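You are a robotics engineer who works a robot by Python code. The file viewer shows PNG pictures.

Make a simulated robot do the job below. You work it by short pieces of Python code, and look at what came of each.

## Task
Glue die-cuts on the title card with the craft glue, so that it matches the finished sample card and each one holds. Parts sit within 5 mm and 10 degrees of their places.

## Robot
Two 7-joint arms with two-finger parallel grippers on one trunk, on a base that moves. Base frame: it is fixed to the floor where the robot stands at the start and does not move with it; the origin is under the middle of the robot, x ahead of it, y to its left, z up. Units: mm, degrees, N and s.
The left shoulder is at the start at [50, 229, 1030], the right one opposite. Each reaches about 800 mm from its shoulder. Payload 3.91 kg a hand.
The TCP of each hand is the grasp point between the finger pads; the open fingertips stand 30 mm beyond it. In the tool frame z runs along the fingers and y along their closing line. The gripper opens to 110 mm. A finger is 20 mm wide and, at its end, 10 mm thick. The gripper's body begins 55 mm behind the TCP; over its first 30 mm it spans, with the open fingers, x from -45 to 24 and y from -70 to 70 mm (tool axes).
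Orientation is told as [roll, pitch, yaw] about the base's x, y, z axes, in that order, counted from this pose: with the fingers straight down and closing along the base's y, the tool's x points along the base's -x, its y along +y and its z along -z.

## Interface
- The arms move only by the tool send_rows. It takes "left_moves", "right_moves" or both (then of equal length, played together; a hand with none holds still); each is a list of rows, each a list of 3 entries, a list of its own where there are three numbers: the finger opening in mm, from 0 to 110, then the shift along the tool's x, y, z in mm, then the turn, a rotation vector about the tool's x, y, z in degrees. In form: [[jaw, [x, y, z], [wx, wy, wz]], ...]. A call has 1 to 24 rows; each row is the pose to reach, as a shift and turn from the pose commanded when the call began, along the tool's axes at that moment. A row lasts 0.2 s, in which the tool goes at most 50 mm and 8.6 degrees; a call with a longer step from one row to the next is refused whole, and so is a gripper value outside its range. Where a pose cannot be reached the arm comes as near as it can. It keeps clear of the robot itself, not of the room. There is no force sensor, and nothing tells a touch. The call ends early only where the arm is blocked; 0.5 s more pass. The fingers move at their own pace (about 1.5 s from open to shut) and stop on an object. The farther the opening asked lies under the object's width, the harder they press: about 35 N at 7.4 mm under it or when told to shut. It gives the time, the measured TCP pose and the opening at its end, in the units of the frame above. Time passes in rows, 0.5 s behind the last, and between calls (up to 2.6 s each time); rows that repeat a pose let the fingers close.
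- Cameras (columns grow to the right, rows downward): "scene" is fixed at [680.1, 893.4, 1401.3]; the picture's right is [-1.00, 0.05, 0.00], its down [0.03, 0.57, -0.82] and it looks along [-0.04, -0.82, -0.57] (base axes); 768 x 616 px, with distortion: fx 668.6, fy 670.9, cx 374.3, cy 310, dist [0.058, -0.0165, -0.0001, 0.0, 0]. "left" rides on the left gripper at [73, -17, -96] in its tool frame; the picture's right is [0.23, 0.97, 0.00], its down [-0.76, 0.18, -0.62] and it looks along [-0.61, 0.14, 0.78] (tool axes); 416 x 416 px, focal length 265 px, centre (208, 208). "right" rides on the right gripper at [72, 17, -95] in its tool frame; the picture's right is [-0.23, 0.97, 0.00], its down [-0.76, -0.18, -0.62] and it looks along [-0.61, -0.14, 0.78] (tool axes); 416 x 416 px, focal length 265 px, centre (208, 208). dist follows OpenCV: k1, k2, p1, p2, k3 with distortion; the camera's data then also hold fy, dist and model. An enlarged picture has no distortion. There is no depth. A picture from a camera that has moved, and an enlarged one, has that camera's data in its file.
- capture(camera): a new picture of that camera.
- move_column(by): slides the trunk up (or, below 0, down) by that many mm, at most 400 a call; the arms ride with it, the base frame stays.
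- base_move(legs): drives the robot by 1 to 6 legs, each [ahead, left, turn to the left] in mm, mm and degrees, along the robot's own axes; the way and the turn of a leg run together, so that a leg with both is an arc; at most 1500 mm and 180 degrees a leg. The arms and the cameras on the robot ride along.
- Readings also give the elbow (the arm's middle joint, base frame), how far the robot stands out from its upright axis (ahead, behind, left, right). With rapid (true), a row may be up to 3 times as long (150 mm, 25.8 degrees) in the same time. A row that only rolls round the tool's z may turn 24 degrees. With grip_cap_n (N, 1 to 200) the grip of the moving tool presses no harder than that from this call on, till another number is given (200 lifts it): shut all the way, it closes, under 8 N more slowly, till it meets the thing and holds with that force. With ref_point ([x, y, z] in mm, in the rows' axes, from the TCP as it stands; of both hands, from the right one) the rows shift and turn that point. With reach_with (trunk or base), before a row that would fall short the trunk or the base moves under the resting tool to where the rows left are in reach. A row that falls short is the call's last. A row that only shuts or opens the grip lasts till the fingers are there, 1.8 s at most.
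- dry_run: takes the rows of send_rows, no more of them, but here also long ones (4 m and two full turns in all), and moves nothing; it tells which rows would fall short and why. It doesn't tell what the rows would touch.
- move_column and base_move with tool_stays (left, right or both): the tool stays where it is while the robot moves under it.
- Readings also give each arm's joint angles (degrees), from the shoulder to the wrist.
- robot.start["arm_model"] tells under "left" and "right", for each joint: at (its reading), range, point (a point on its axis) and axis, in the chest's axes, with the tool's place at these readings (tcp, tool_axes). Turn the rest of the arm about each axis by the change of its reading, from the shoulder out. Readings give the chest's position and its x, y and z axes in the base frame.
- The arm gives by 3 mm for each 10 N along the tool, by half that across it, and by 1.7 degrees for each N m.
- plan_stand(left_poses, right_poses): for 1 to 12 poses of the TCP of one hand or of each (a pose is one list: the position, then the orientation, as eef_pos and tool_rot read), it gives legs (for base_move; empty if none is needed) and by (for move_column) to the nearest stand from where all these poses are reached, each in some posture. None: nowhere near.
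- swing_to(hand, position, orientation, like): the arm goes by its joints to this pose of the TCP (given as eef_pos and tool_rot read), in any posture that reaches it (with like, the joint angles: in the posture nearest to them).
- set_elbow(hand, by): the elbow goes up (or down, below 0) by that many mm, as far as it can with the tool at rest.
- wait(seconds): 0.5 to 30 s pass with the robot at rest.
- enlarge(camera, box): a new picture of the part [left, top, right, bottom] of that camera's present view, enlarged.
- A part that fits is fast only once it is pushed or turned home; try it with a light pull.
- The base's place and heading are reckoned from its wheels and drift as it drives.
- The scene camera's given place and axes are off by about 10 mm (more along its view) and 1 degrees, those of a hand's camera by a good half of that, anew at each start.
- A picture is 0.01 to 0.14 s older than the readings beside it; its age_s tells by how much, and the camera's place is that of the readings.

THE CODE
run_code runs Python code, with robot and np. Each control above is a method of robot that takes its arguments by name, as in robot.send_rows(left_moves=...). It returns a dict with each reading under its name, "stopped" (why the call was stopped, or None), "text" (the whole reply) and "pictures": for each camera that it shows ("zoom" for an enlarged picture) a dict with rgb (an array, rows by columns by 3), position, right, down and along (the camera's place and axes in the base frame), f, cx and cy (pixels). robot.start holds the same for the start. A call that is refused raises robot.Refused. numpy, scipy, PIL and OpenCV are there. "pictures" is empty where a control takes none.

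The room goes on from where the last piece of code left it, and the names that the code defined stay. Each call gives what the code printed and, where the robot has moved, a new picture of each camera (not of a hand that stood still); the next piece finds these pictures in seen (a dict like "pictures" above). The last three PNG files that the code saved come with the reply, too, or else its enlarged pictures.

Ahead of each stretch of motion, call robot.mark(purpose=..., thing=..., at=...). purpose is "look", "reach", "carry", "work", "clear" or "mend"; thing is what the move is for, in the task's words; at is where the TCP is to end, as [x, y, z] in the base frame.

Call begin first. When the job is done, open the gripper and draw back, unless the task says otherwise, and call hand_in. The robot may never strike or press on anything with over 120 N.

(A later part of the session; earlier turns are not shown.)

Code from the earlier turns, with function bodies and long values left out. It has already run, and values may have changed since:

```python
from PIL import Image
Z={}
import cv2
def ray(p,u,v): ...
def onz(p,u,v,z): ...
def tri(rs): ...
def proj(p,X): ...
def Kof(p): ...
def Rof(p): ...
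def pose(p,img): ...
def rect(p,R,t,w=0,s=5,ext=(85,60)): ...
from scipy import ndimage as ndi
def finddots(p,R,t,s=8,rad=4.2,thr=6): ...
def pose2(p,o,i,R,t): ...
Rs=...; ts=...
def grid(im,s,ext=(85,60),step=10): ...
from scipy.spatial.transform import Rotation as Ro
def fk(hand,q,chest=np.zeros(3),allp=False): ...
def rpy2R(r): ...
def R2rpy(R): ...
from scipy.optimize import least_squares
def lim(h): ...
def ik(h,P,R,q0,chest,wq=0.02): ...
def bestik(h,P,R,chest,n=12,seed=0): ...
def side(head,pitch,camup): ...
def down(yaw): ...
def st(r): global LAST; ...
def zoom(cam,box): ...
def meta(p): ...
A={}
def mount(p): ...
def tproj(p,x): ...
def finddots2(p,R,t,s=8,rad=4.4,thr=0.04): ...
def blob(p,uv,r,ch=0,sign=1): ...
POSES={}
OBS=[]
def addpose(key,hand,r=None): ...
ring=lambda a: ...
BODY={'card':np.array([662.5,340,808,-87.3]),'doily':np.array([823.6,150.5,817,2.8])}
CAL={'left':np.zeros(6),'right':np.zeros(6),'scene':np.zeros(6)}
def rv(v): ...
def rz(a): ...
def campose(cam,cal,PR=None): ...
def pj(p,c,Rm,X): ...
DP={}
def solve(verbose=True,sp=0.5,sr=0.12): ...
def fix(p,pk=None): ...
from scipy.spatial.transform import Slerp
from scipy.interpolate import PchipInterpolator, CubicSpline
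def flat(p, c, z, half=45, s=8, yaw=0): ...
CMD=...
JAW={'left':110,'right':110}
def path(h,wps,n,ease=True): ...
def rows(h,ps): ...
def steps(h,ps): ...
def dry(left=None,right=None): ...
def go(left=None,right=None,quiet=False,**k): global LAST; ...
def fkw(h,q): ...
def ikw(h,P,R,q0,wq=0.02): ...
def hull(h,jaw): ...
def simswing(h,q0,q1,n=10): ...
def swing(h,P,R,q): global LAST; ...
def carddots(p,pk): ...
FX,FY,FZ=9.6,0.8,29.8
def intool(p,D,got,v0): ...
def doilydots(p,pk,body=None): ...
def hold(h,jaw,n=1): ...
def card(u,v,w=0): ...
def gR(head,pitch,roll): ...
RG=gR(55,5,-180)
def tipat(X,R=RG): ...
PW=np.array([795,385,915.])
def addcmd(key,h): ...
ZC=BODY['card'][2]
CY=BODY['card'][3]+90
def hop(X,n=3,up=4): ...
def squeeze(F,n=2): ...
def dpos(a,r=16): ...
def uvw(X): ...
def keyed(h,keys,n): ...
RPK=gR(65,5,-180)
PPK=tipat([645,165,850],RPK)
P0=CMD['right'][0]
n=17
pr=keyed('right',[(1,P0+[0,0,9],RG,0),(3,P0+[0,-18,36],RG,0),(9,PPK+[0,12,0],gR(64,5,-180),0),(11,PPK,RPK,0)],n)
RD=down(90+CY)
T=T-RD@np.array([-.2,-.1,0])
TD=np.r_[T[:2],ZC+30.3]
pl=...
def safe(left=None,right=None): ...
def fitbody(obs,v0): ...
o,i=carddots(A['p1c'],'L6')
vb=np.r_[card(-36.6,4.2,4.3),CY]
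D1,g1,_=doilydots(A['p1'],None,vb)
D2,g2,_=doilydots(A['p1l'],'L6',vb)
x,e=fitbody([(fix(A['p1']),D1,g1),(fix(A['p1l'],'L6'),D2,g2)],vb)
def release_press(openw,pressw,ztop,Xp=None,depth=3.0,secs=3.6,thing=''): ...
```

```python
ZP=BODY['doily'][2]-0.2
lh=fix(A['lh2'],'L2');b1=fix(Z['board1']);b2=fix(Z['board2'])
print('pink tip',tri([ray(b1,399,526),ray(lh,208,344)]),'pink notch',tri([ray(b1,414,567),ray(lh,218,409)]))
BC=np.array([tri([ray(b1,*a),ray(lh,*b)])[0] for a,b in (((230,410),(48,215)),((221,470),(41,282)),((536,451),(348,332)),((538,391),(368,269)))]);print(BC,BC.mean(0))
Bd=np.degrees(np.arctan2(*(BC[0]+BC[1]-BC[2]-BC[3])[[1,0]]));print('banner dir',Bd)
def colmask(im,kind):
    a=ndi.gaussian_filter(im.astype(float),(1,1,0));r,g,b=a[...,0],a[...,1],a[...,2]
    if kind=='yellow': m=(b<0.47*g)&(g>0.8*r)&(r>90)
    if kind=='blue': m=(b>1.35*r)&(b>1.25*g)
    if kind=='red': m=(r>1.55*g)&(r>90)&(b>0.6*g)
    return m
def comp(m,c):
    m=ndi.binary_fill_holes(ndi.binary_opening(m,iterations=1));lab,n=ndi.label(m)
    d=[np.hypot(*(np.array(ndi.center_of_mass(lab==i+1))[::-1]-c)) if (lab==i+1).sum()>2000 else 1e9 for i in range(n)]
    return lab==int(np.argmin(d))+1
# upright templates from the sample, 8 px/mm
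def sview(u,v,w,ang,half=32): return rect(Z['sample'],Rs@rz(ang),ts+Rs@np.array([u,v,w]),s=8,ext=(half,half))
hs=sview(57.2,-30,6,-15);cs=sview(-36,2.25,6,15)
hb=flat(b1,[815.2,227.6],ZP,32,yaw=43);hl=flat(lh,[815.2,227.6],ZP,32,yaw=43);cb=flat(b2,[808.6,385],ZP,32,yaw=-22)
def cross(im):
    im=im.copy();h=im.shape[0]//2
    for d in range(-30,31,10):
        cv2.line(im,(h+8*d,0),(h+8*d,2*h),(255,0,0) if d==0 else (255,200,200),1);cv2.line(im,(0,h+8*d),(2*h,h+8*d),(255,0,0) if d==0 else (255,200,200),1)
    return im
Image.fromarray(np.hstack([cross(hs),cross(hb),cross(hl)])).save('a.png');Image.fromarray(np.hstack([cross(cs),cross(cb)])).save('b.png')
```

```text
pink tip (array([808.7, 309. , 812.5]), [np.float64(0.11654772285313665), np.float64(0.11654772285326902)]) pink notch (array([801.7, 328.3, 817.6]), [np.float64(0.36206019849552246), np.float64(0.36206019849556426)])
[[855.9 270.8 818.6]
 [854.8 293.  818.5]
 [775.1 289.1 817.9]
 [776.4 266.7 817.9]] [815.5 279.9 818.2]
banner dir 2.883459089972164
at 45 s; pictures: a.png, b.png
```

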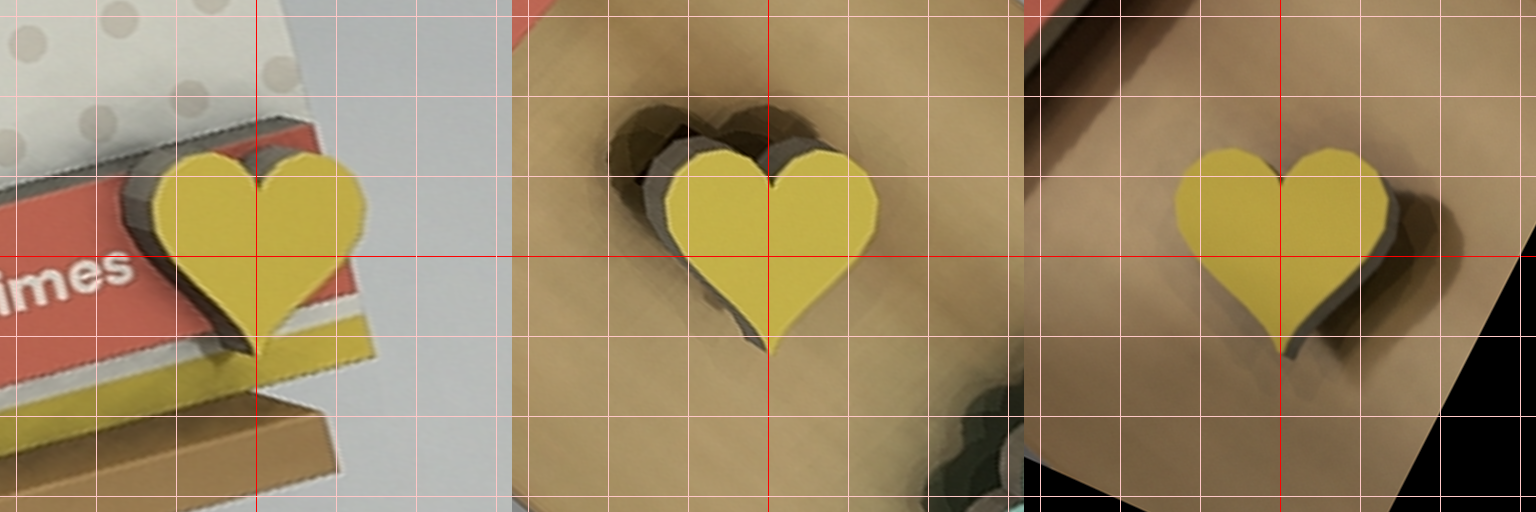

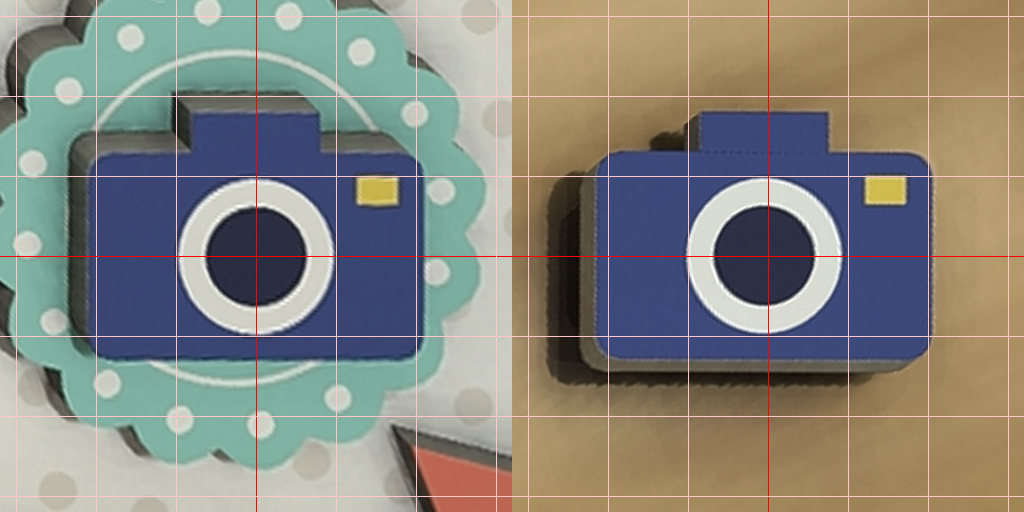

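```python
P0=CMD['left'][0];RBn=down(180+Bd);PB=np.r_[BC.mean(0)[:2],844.6]
pl=keyed('left',[(1,P0+[0,0,8],RD,14),(3,P0+[10,-5,34],down(103),31),(8,[752,318,890],down(145),31),(13,PB+[-2,1,26],RBn,31),(16,PB+[0,0,5],RBn,31),(18,PB,RBn,31)],18)
safe(pl)
robot.mark(purpose='reach',thing='banner die-cut',at=PB.tolist())
r=go(pl)
A['b1']=zoom('left',[128,70,288,230]);A['b1s']=zoom('scene',[190,375,290,455]);A['d1']=zoom('scene',[310,425,420,513])
```

```text
[('left', array([22.1,  8.4]))] every row is in reach
t 49.2 left [815.3, 281.3, 843.4] [-0.1, -0.1, -177.3] err [-0.2  1.4 -1.2] [0.1, 0.1, -0.18] open 30.7 ('q', [98.3, 27.3, -102.1, 80.4, -81.1, 83.3, 54.9], 'elb', [618.4, 504.8, 1066.5], 'chest', [283.3, 154.1, 1029.5])
at 49 s; pictures: scene, left, 087_zoom.png, 088_zoom.png, 089_zoom.png
```

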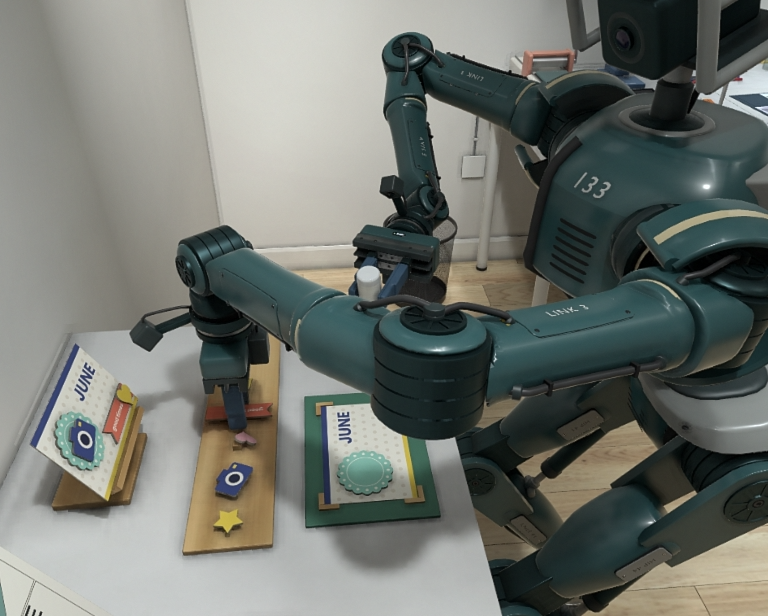

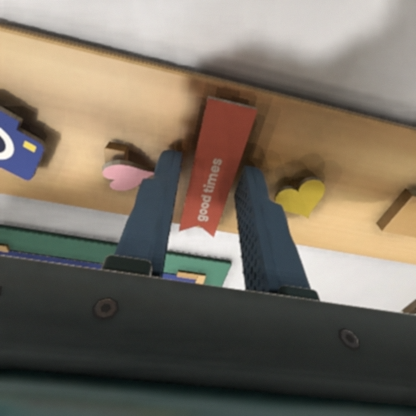

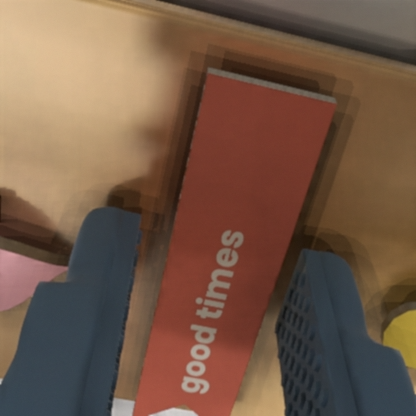

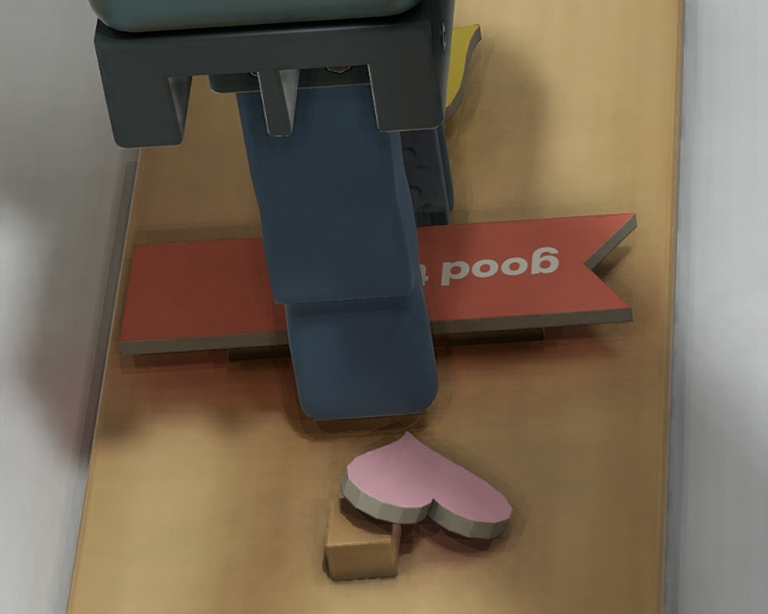

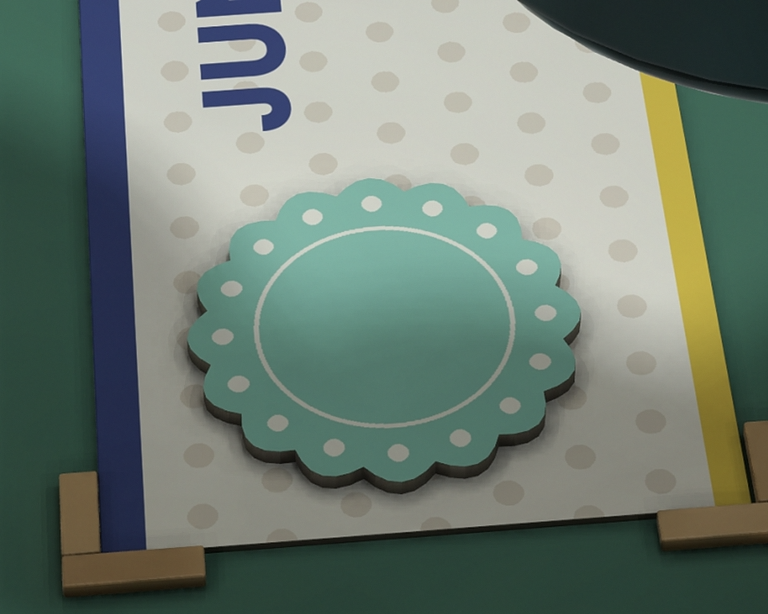

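```python
CARD0=BODY['card'].copy()
def recard(p):
    q=fix(p);v=CARD;o,i=finddots2(q,rz(v[3]),v[:3])
    def f(x): return (np.array([proj(q,X) for X in o@rz(x[2]).T+[x[0],x[1],v[2]]])-i).ravel()
    s=least_squares(f,v[[0,1,3]],loss='soft_l1',f_scale=0.5);print(len(o),np.round(s.x,2).tolist(),np.sqrt((s.fun**2).mean()));return np.array([s.x[0],s.x[1],v[2],s.x[2]])
CARD=CARD0.copy();print(np.round(CARD,2).tolist());CARD=recard(A['d1'])
def card(u,v,w=0): return CARD[:3]+rz(CARD[3])@np.array([u,v,w],float)
def uvw(X): return rz(CARD[3]).T@(np.array(X)-CARD[:3])
CY=CARD[3]+90
vb=np.r_[card(-36.6,4.2,3),CY];D1,g1,_=doilydots(A['d1'],None,vb);x,e=fitbody([(fix(A['d1']),D1,g1)],vb);print('doily',uvw(x[:3]),x[3]-CY,e)
def toolcam(p):
    q=dict(p);c,Rm=campose(p['cam'],CAL[p['cam']],(np.zeros(3),np.eye(3)));q.update(position=c,right=Rm[0],down=Rm[1],along=Rm[2]);return q
A['b1f']=zoom('left',[165,195,235,265]);A['b1e']=zoom('left',[196,72,266,142])
def tview(p,z,s=8,ext=(48,24)):
    R=np.array([[1,0,0],[0,-1,0],[0,0,-1.]]).T
    return rect(toolcam(p),R,np.array([0,0,z]),s=s,ext=ext)
print([onz(toolcam(A['b1']),*uv,26.3) for uv in [(207,73),(336,104)]])
```

```text
[662.52, 337.86, 806.24, -87.25]
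28 [662.87, 338.01, -87.24] 0.12423554376920276
doily [-35.7   3.7   1.9] 0.031097862162096312 0.19400029053926604
[array([ 39.2, -10.1,  26.3]), array([39.3, 12.3, 26.3])]
at 49 s; pictures: 091_zoom.png, 092_zoom.png
```

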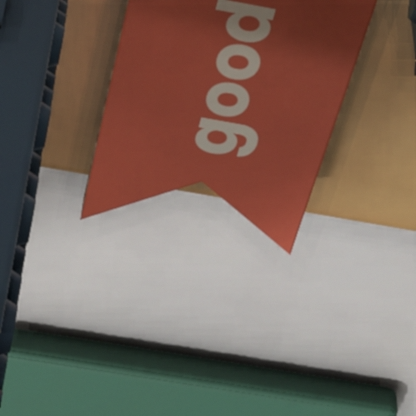

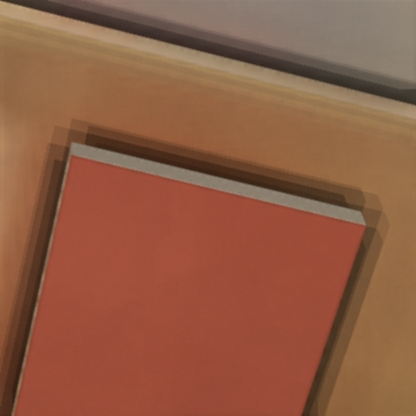

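```python
def bancorners(pe,pf,uv):
    for z in (25.5,26,26.5,27):
        C=np.array([onz(toolcam(pe),*uv[0],z),onz(toolcam(pe),*uv[1],z),onz(toolcam(pf),*uv[2],z),onz(toolcam(pf),*uv[3],z)])
        print(z,C[:,:2].round(2).tolist(),'len',((C[0]+C[1]-C[2]-C[3])/2)[:2].round(2).tolist(),'centre',C.mean(0))
bancorners(A['b1e'],A['b1f'],[(71,156),(366,225),(81,218),(290,254)])
# two-view check of the end corner against the scene camera
addcmd('Lt','left');DP['Lt']=np.zeros(6)
for a,b,p in (((133,245),(366,225),'b1e'),((121,342),(71,156),'b1e'),((636,213),(290,254),'b1f'),((632,309),(81,218),'b1f')):
    print(tri([ray(fix(A['b1s']),*a),ray(fix(A[p],'Lt'),*b)]))
del POSES['Lt'],DP['Lt']
```

```text
25.5 [[39.41, -9.94], [39.57, 12.2], [-40.51, -9.78], [-40.6, 12.23]] len [80.04, -0.1] centre [-0.5  1.2 25.5]
26 [[39.27, -9.91], [39.43, 12.32], [-40.99, -9.75], [-41.08, 12.36]] len [80.39, -0.1] centre [-0.8  1.3 26. ]
26.5 [[39.13, -9.88], [39.29, 12.45], [-41.47, -9.72], [-41.57, 12.48]] len [80.73, -0.1] centre [-1.2  1.3 26.5]
27 [[38.99, -9.85], [39.15, 12.57], [-41.95, -9.69], [-42.05, 12.6]] len [81.07, -0.1] centre [-1.5  1.4 27. ]
(array([856. , 270.3, 818.5]), [np.float64(0.521791260364822), np.float64(0.5217912603648963)])
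(array([854.5, 292.3, 818.3]), [np.float64(0.3900512085042567), np.float64(0.390051208504163)])
(array([775.9, 266.4, 818.5]), [np.float64(0.5589280802784825), np.float64(0.5589280802785414)])
(array([774.7, 288.3, 818.3]), [np.float64(0.6075024784928394), np.float64(0.6075024784929026)])
at 49 s; pictures: none, as the robot has not moved
```

```python
robot.mark(purpose='reach',thing='banner die-cut',at=PB.tolist())
go(left=hold('left',0),grip_cap_n=6,quiet=True)
def lview(P,R,X):
    c,Rm=campose('left',CAL['left'],(np.array(P,float),R));return pj(dict(f=265.4,cx=208,cy=208),c,Rm,np.array(X)).round().tolist()
BU=[32.6-22,32.6+2,32.6+26]
for P,y in (([785,345,905],93),([785,345,905],115),([775,360,915],110)):
    print(P,y,lview(P,down(y),[card(u,-28.8) for u in BU]))
print(LAST['left_opening'])
```

```text
t 50.6 left [815.3, 281.4, 843.2] [-0.1, -0.1, -177.3] err [-0.2  1.5 -1.4] [0.1, 0.1, -0.18] open 21.4 
[785, 345, 905] 93 [[400.0, 155.0], [422.0, 126.0], [447.0, 93.0]]
[785, 345, 905] 115 [[352.0, 209.0], [375.0, 191.0], [401.0, 172.0]]
[775, 360, 915] 110 [[365.0, 175.0], [389.0, 154.0], [416.0, 130.0]]
21.4
at 51 s; pictures: scene, left
```

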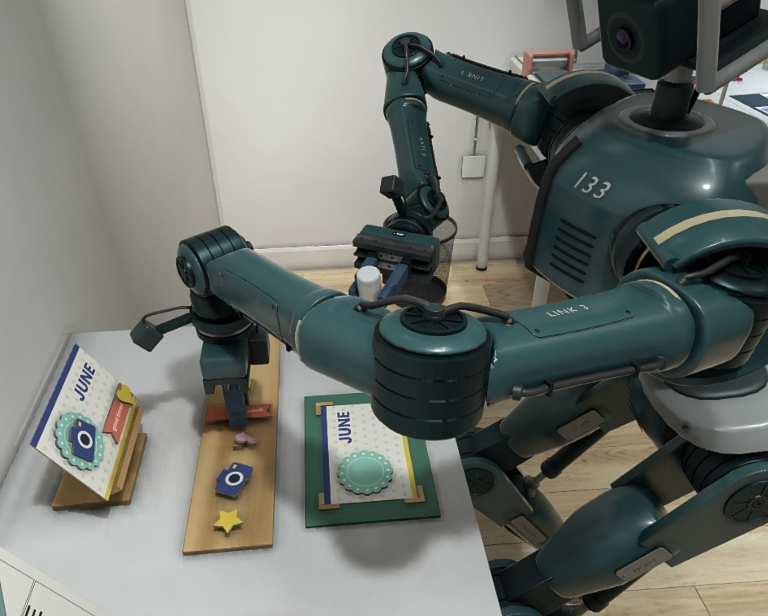

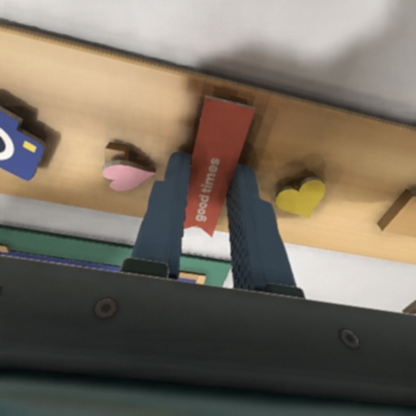

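```python
BU=[13,35.5,58];BV=-28.8
n=15
PW2=np.array([782,352,905.]);RW2=down(117)
pl=keyed('left',[(1,PB+[0,0,7],RBn,0),(3,PB+[-1,3,36],down(174),0),(9,PW2+[3,-7,0],down(124),0),(11,PW2,RW2,0)],n)
G=tipat(card(BU[0],BV,3))
pr=keyed('right',[(2,PPK+[0,8,0],RPK,0),(9,G+[0,-8,26],RG,0),(11,G+[0,0,13],RG,0),(13,G+[0,0,4],RG,0),(15,G,RG,0)],n)
safe(pl,pr)
robot.mark(purpose='carry',thing='craft glue and banner die-cut',at=G.tolist())
r=go(pl,pr)
print(lview(PW2,RW2,[card(u,BV) for u in BU]))
A['g5l']=zoom('left',[320,140,416,236]);A['g5']=zoom('scene',[345,400,435,472])
```

```text
[('left', array([15.5,  8.3])), ('right', array([27.7,  1.4]))] every row is in reach
t 54.0 left [781.5, 352.0, 905.4] [0.1, 0.1, 117.0] err [-0.5  0.   0.4] [-0.13, 0.04, -0.0] open 21.4 ('q', [103.4, 41.5, -96.9, 92.0, -79.8, 91.6, -12.7], 'elb', [578.1, 573.1, 1081.9], 'chest', [283.4, 154.1, 1029.2])
t 54.0 right [633.7, 320.5, 878.3] [-1.8, 84.9, -126.9] err [0.4 0.2 0.7] [0.01, 0.19, -0.11] open 29.0 ('q', [93.5, 2.0, -120.5, 120.7, -20.4, -66.1, -61.7], 'elb', [644.8, -69.2, 1038.1], 'chest', [283.4, 154.1, 1029.2])
[[354.0, 205.0], [377.0, 189.0], [402.0, 171.0]]
at 54 s; pictures: scene, right, left, 097_zoom.png, 098_zoom.png
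```

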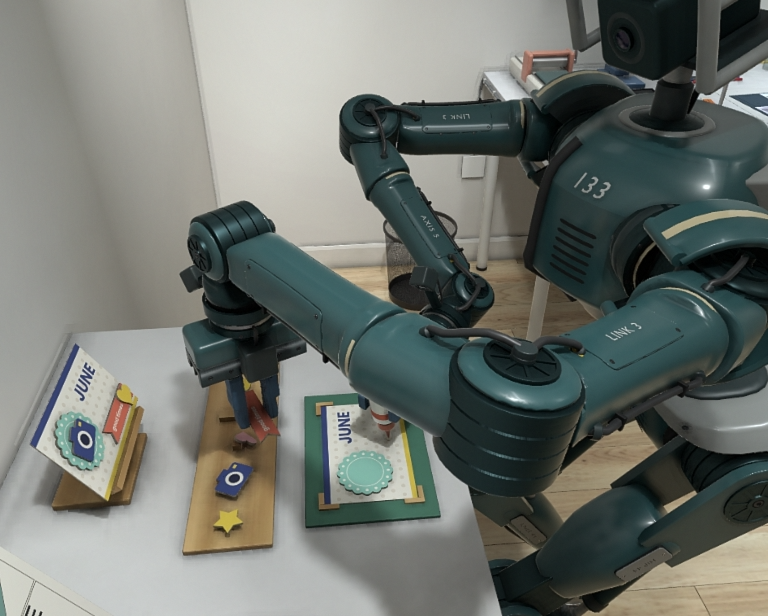

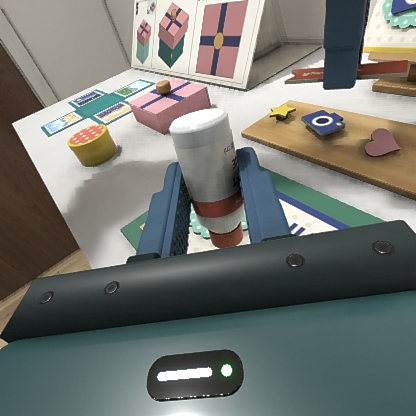

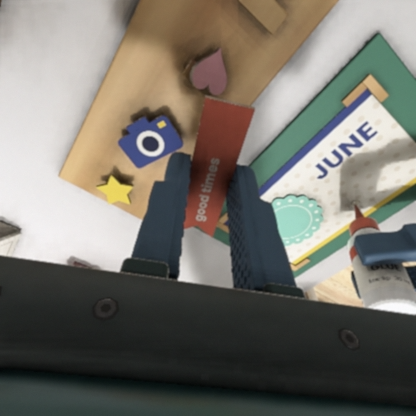

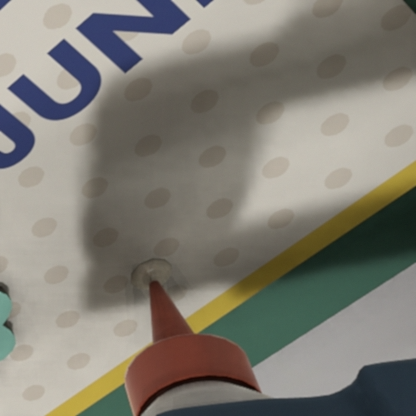

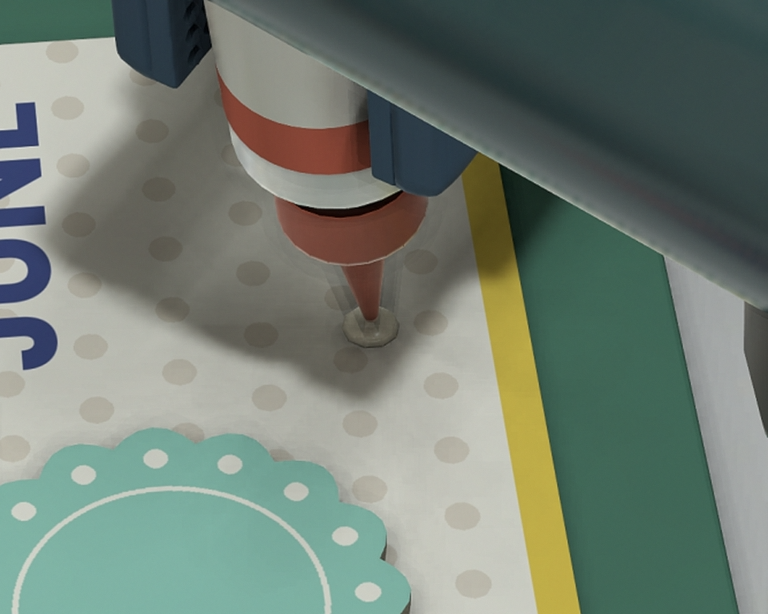

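```python
def dabrows(Xs):
    ps=[];P0=CMD['right'][0]
    for X in Xs:
        P=tipat(X)
        ps+=[(P0+[0,0,6],RG,0),(P0*.55+P*.45+[0,0,10],RG,0),(P+[0,0,9],RG,0),(P+[0,0,3.5],RG,0),(P,RG,0),(P,RG,0),(P,RG,0)];P0=P
    return ps[:-2]
pr=dabrows([card(u,BV,3) for u in BU[1:]])
robot.mark(purpose='work',thing='craft glue',at=pr[-1][0].tolist())
go(right=pr,quiet=True)
A['g6l']=zoom('left',[320,140,416,236]);A['g6']=zoom('scene',[345,400,435,472])
A['b2f']=zoom('left',[165,195,235,265]);A['b2e']=zoom('left',[192,72,262,142])
Image.fromarray(np.hstack([A['g6l']['rgb'],A['b2f']['rgb'],A['b2e']['rgb']])).save('a.png');Image.fromarray(A['g6']['rgb']).save('b.png')
```

```text
t 56.7 right [638.6, 276.7, 877.8] [-1.7, 85.0, -126.6] err [3.1 1.4 0.2] [0.09, 0.12, 0.09] open 29.0
at 57 s; pictures: scene, right, a.png, b.png
```

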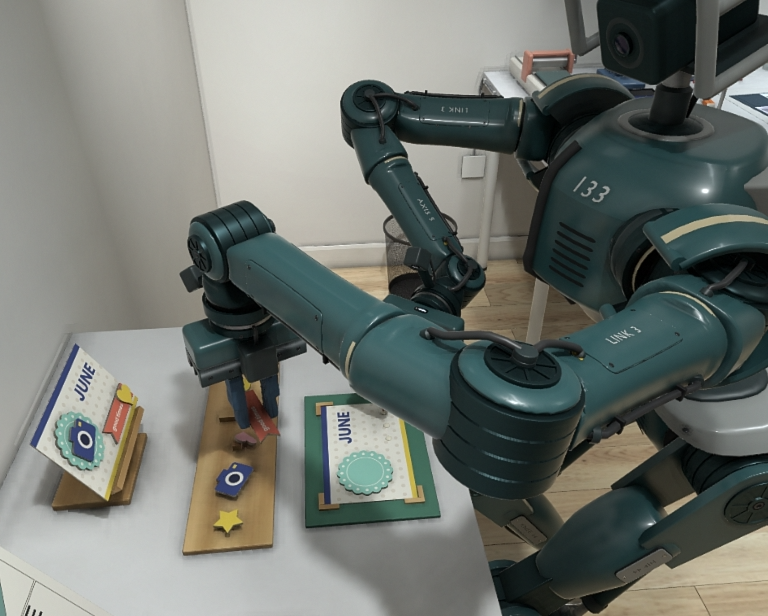

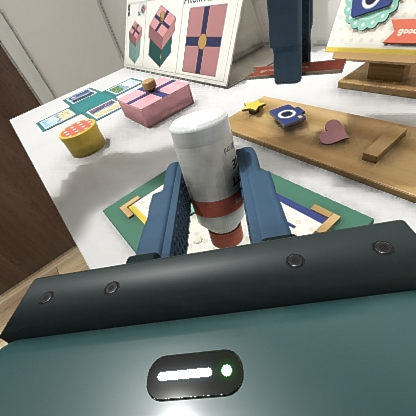

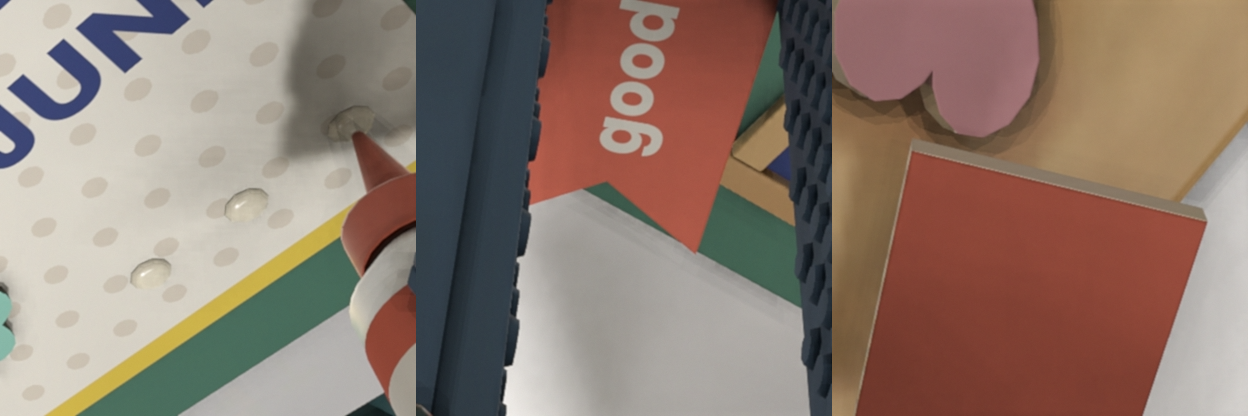

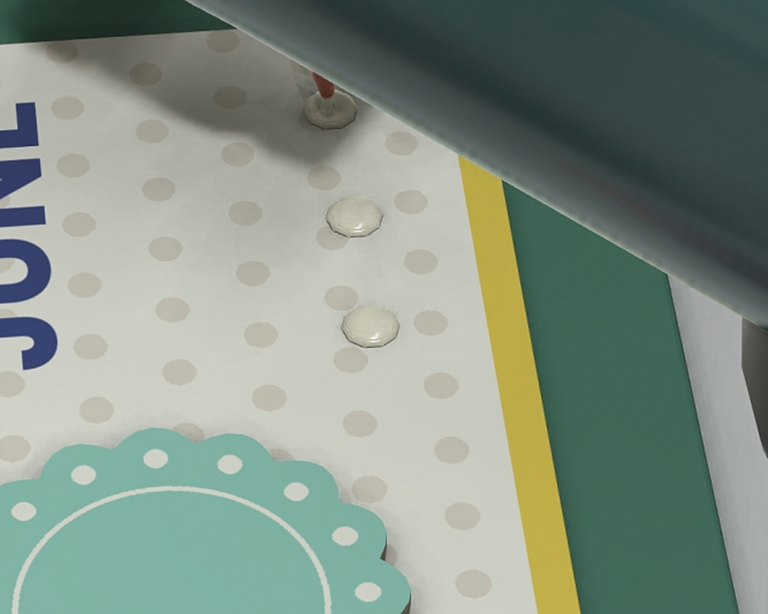

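```python
g=fix(A['g6'])
for uv in [(370,327),(354,217),(330,110)]: print(uvw(onz(g,*uv,ZC+.3)))
z=25.6
C=np.array([onz(toolcam(A['b2e']),80,153,z),onz(toolcam(A['b2e']),374,222,z),onz(toolcam(A['b2f']),279,253,z)]);print(C.round(2).tolist())
bc=np.array([(C[1,0]+C[2,0])/2,(C[1,1]+C[2,1])/2-(C[1,1]-C[0,1])/2,0]);print(bc)
RPK=gR(75,5,-180);PPK=tipat([660,115,850],RPK)
P0=CMD['right'][0];n=17
pr=keyed('right',[(1,P0+[0,0,9],RG,0),(3,P0+[2,-18,36],gR(57,5,-180),0),(8,PPK+[-1,10,0],gR(74,5,-180),0),(10,PPK,RPK,0)],n)
RD=down(90+CY);T=card(32.6,-28.8)-RD@bc;TB=np.r_[T[:2],ZC+30.3]
pl=keyed('left',[(3,PW2+[-3,0,0],down(115),0),(8,[700,322,890],down(96),0),(12,TB+[0,0,26],RD,0),(15,TB+[0,0,6],RD,0),(17,TB,RD,0)],n)
safe(pl,pr)
robot.mark(purpose='carry',thing='banner die-cut',at=TB.tolist())
r=go(pl,pr)
A['p3']=zoom('scene',[330,385,440,473])
A['p3l']=zoom('left',[118,70,298,250])
```

```text
[ 13.7 -28.4   0.3]
[ 35.4 -28.5   0.3]
[ 57.5 -27.4   0.3]
[[39.34, -11.01, 25.6], [39.48, 11.02, 25.6], [-40.82, 11.11, 25.6]]
[-0.7  0.   0. ]
[('left', array([23.1,  3.8])), ('right', array([35.9,  3.4]))] every row is in reach
t 60.7 left [636.7, 303.6, 837.0] [-0.1, -0.1, 93.0] err [0.9 0.2 0.5] [0.1, -0.09, 0.24] open 21.4 ('q', [98.3, 46.8, -98.9, 126.5, -87.3, 84.5, -7.4], 'elb', [561.2, 592.6, 1056.6], 'chest', [283.4, 154.4, 1025.3])
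t 60.7 right [659.0, 110.2, 917.5] [-2.7, 85.0, -107.5] err [-0.8 -1.2 -0.9] [0.07, 0.23, 0.19] open 29.0 ('q', [98.3, 58.7, -120.0, 130.0, -113.7, -15.6, 11.4], 'elb', [504.1, -331.6, 1039.0], 'chest', [283.4, 154.4, 1025.3])
at 61 s; pictures: scene, right, left, 108_zoom.png, 109_zoom.png
```

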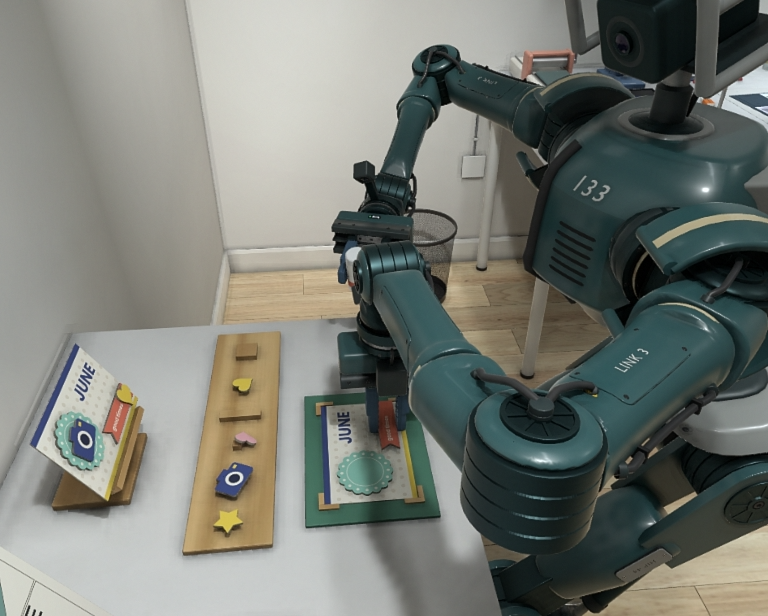

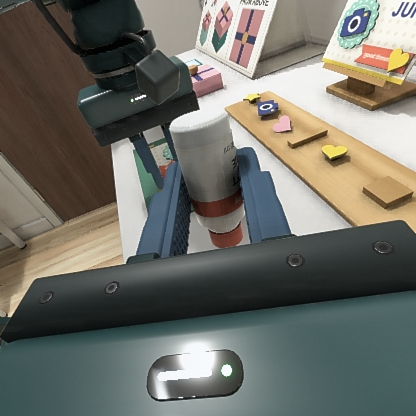

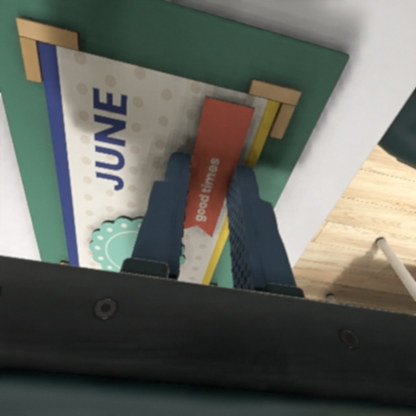

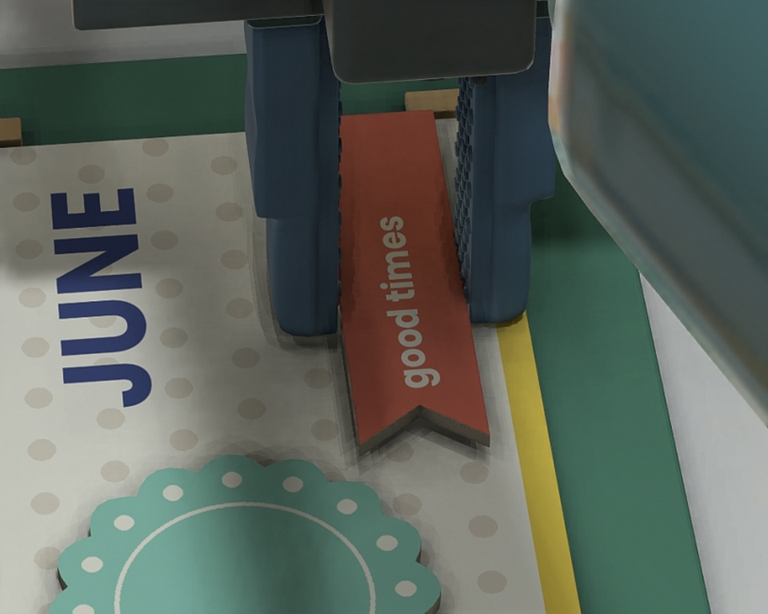

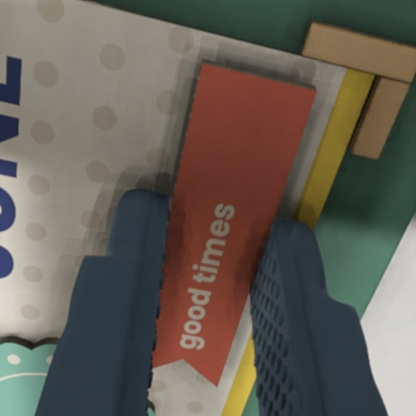

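```python
g=fix(A['p3'])
C=np.array([uvw(onz(g,*uv,ZC+4.9)) for uv in [(360,444),(490,436),(433,111)]]);print(C,'want (-7.3,-17.8) (-7.3,-39.8) (72.5,-39.8)')
assert np.abs(C[:,:2]-[[-7.3,-17.8],[-7.3,-39.8],[72.5,-39.8]]).max()<1.8
release_press(29,0,ZC+3,Xp=card(35,-28.8),thing='banner die-cut')
A['p4']=zoom('scene',[330,385,440,473])
```

```text
[[ -6.3 -18.1   4.9]
 [ -6.6 -40.1   4.9]
 [ 73.3 -39.7   4.9]] want (-7.3,-17.8) (-7.3,-39.8) (72.5,-39.8)
t 62.6 left [636.8, 301.5, 846.2] [-0.2, -0.2, 92.9] err [ 1.  -0.2  0.5] [0.21, -0.19, 0.14] open 14.5 
t 67.6 left [636.4, 302.7, 839.1] [-0.2, 0.0, 92.9] err [0.6 1.  2.9] [0.01, -0.2, 0.14] open 0.1
at 68 s; pictures: scene, left, 113_zoom.png
```

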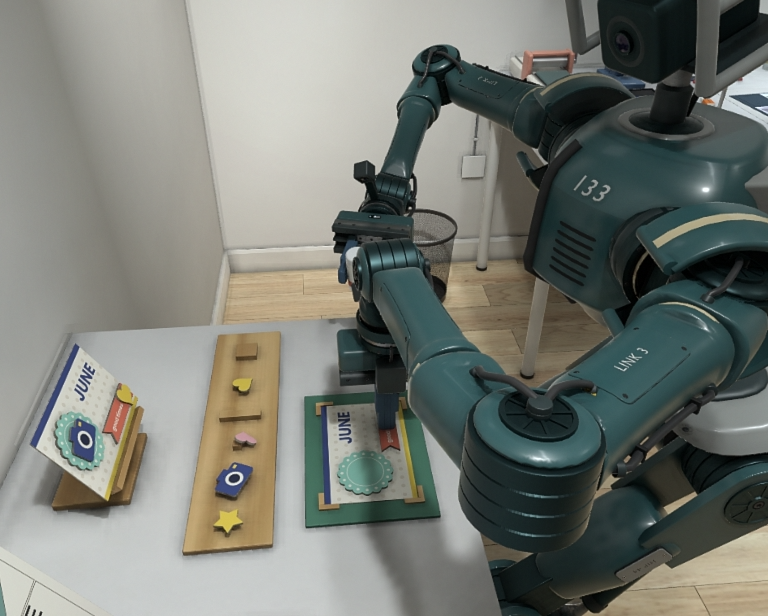

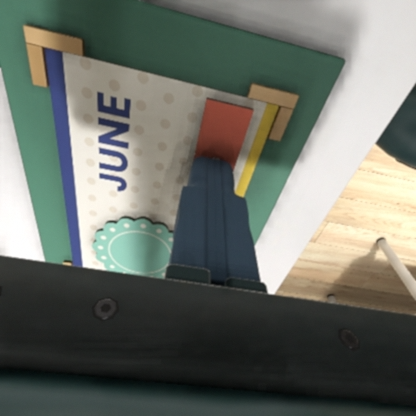

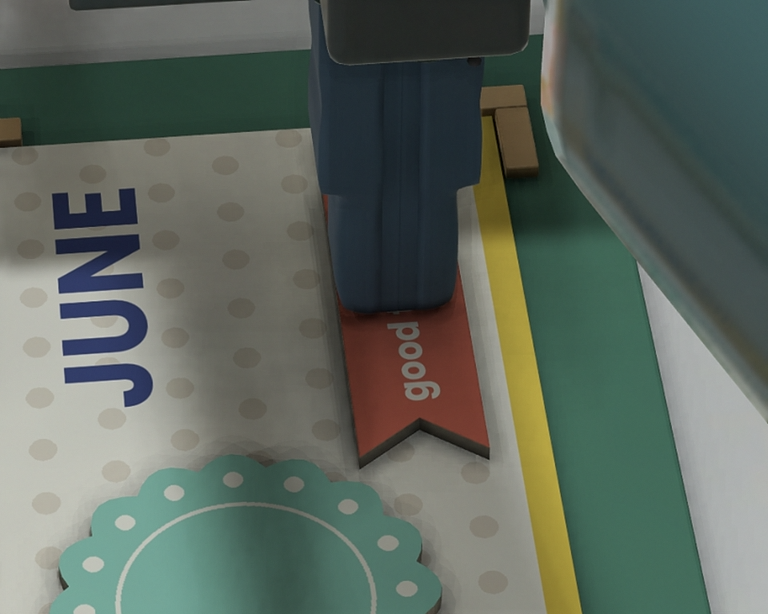

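```python
P0=CMD['left'][0];RCm=down(68)
up=np.array([np.cos(np.radians(-22)),np.sin(np.radians(-22))]);PC=np.r_[np.array([808.8,385.5])+2.5*up,844.8]
pl=keyed('left',[(1,P0+[0,0,8],RD,0),(3,P0+[12,6,34],down(89),42),(7,[735,350,886],down(77),42),(11,PC+[-3,-1,24],RCm,42),(14,PC+[0,0,5],RCm,42),(16,PC,RCm,42)],16)
safe(pl)
robot.mark(purpose='reach',thing='camera die-cut',at=PC.tolist())
r=go(pl)
A['c1']=zoom('left',[148,105,278,235]);A['c1s']=zoom('scene',[185,440,285,520]);A['d2']=zoom('scene',[300,385,450,520])
```

```text
[('left', array([29.1,  3. ]))] every row is in reach
t 71.1 left [813.2, 384.0, 844.8] [0.2, 0.2, 68.1] err [ 2.1 -0.6  0. ] [-0.11, 0.26, 0.1] open 41.3 ('q', [95.5, 42.0, -96.7, 84.7, -85.5, 87.5, -69.3], 'elb', [582.1, 573.0, 1045.6], 'chest', [283.3, 153.9, 1027.2])
at 71 s; pictures: scene, left, 117_zoom.png, 118_zoom.png, 119_zoom.png
```

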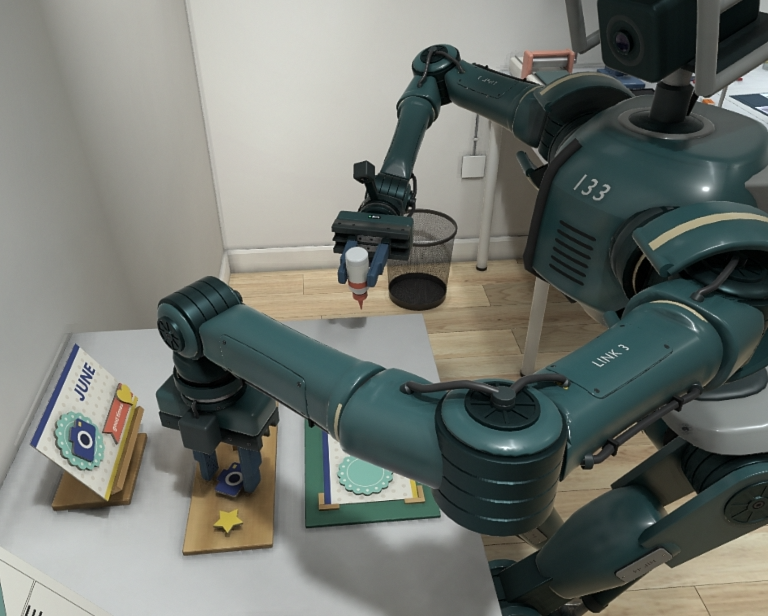

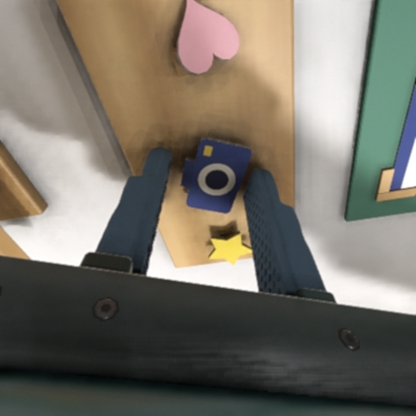

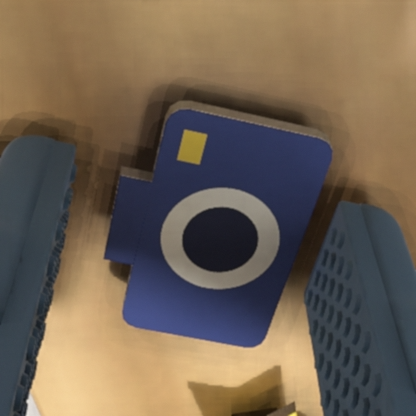

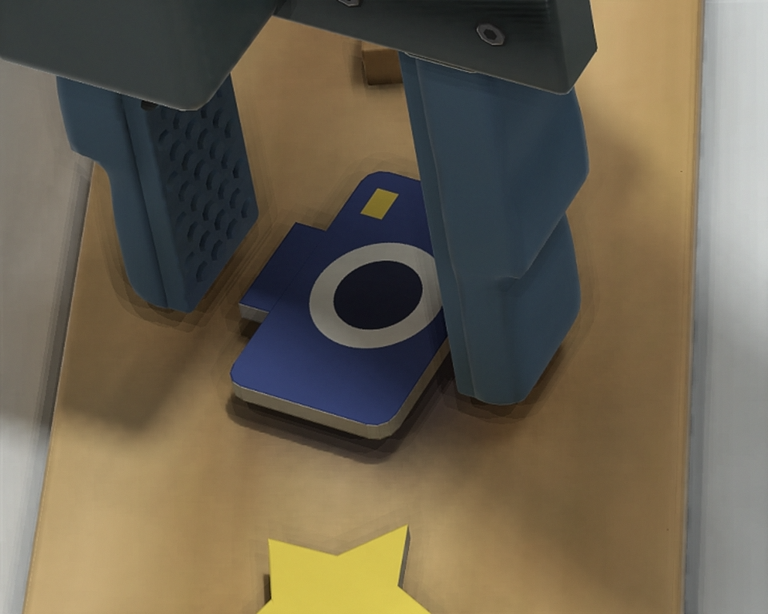

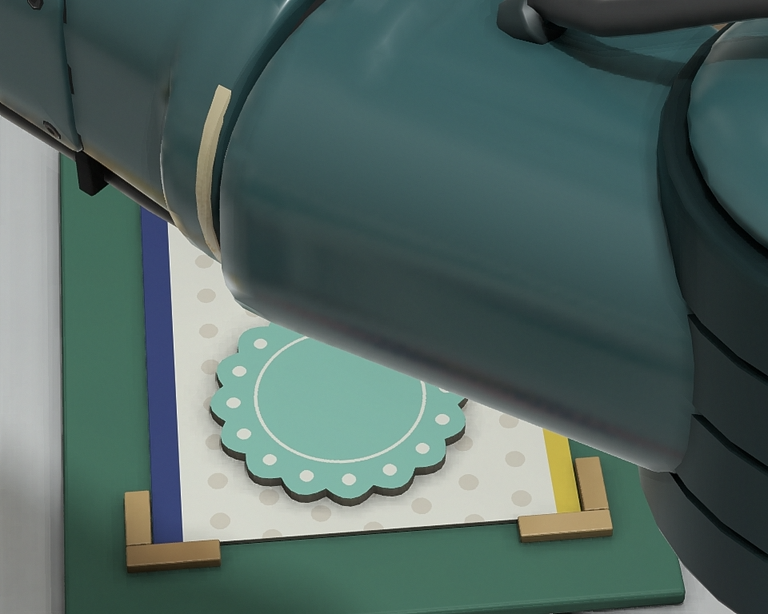

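```python
def tcp_from_scene(p,obs,R):
    q=fix(p)
    def f(x): return np.concatenate([proj(q,x+R@np.array(l))-np.array(uv) for l,uv in obs])
    return f
for z in (25,26,27):
    q=toolcam(A['c1']);print(z,'lens',onz(q,220,239,z),'bump',onz(q,120,176,z),onz(q,105,259,z),'ring',np.linalg.norm(onz(q,161,236,z)-onz(q,280,240,z)))
L=onz(fix(A['c1s']),378,295,818.4);print('lens world',L)
# TCP from: lens on the hand-camera ray, fingertips in the scene picture
o,d=ray(toolcam(A['c1']),220,239);R=CMD['left'][1];f=tcp_from_scene(A['c1s'],[([-FX,-21.5,FZ],(187,311)),([FX,-21.5,FZ],(258,216)),([-FX,21.5,FZ],(459,394))],R)
s=least_squares(lambda x:np.r_[f(x[:3])/6,x[:3]+R@(o+d*x[3])-L],np.r_[PC,140]);print('tcp',s.x[:3],'lens in tool',o+d*s.x[3],s.fun.round(2))
```

```text
25 lens [ 1.1  3.6 25. ] bump [  8.6 -14.2  25. ] [ -7.  -13.9  25. ] ring 19.248453465820724
26 lens [ 0.5  3.7 26. ] bump [  8.1 -14.1  26. ] [ -7.6 -13.9  26. ] ring 19.41345242626091
27 lens [-0.1  3.9 27. ] bump [  7.6 -14.1  27. ] [ -8.3 -13.9  27. ] ring 19.578451386701108
lens world [808.8 385.5 818.4]
tcp [812.5 384.1 845.2] lens in tool [ 0.   3.9 26.8] [ 0.4  0.3 -0.  -0.  -0.3 -0.3  0.1  0.   0. ]
at 71 s; pictures: none, as the robot has not moved
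```

```python
robot.mark(purpose='reach',thing='camera die-cut',at=PC.tolist())
go(left=hold('left',0),grip_cap_n=6,quiet=True)
assert 29<LAST['left_opening']<32
a=np.radians(15);CD=[card(-36+s*9.5*np.cos(a),2.25+s*9.5*np.sin(a),6) for s in (-1,1)]
PW3=np.array([795,385,905.]);RW3=down(107.8)
print(lview(PW3,RW3,CD))
n=16
pl=keyed('left',[(1,PC+[0,0,7],RCm,0),(3,PC+[-1,0,36],down(76),0),(8,PW3,RW3,0)],n)
G=tipat(CD[0])
pr=keyed('right',[(2,PPK+[0,14,2],gR(74,5,-180),0),(10,G+[0,-10,26],RG,0),(12,G+[0,0,13],RG,0),(14,G+[0,0,4],RG,0),(16,G,RG,0)],n)
safe(pl,pr)
robot.mark(purpose='carry',thing='craft glue and camera die-cut',at=G.tolist())
go(pl,pr)
pr=dabrows(CD[1:])
robot.mark(purpose='work',thing='craft glue',at=pr[-1][0].tolist())
go(right=pr,quiet=True)
c=lview(PW3,RW3,[np.mean(CD,0)])[0]
A['g7l']=zoom('left',[c[0]-45,c[1]-45,c[0]+45,c[1]+45]);A['g7']=zoom('scene',[322,435,412,507]);A['c2']=zoom('left',[148,105,278,235])
```

```text
t 72.3 left [813.2, 384.1, 844.7] [0.2, 0.2, 68.1] err [ 2.1 -0.5 -0.1] [-0.11, 0.26, 0.1] open 30.3 
[[343.0, 204.0], [355.0, 186.0]]
[('left', array([14.8,  6.4])), ('right', array([40.9,  2.4]))] every row is in reach
t 76.2 left [796.7, 386.5, 905.5] [-0.1, 0.1, 107.7] err [1.7 1.5 0.5] [-0.06, -0.13, -0.1] open 30.3 ('q', [102.8, 43.9, -96.4, 88.4, -80.9, 92.6, -27.7], 'elb', [566.3, 579.3, 1078.4], 'chest', [283.3, 153.9, 1027.3])
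t 76.2 right [659.9, 380.8, 877.9] [1.8, 84.7, -123.0] err [ 0.8  1.  -2.7] [-0.34, 0.03, 0.21] open 29.0 ('q', [93.2, -6.0, -117.0, 107.2, -16.0, -59.3, -61.7], 'elb', [637.8, -29.6, 1038.5], 'chest', [283.3, 153.9, 1027.3])
t 77.5 right [666.4, 361.7, 880.2] [1.7, 84.9, -123.2] err [ 1.5  0.  -0.4] [-0.17, -0.07, 0.11] open 29.0
at 77 s; pictures: scene, right, left, 125_zoom.png, 126_zoom.png, 127_zoom.png
```

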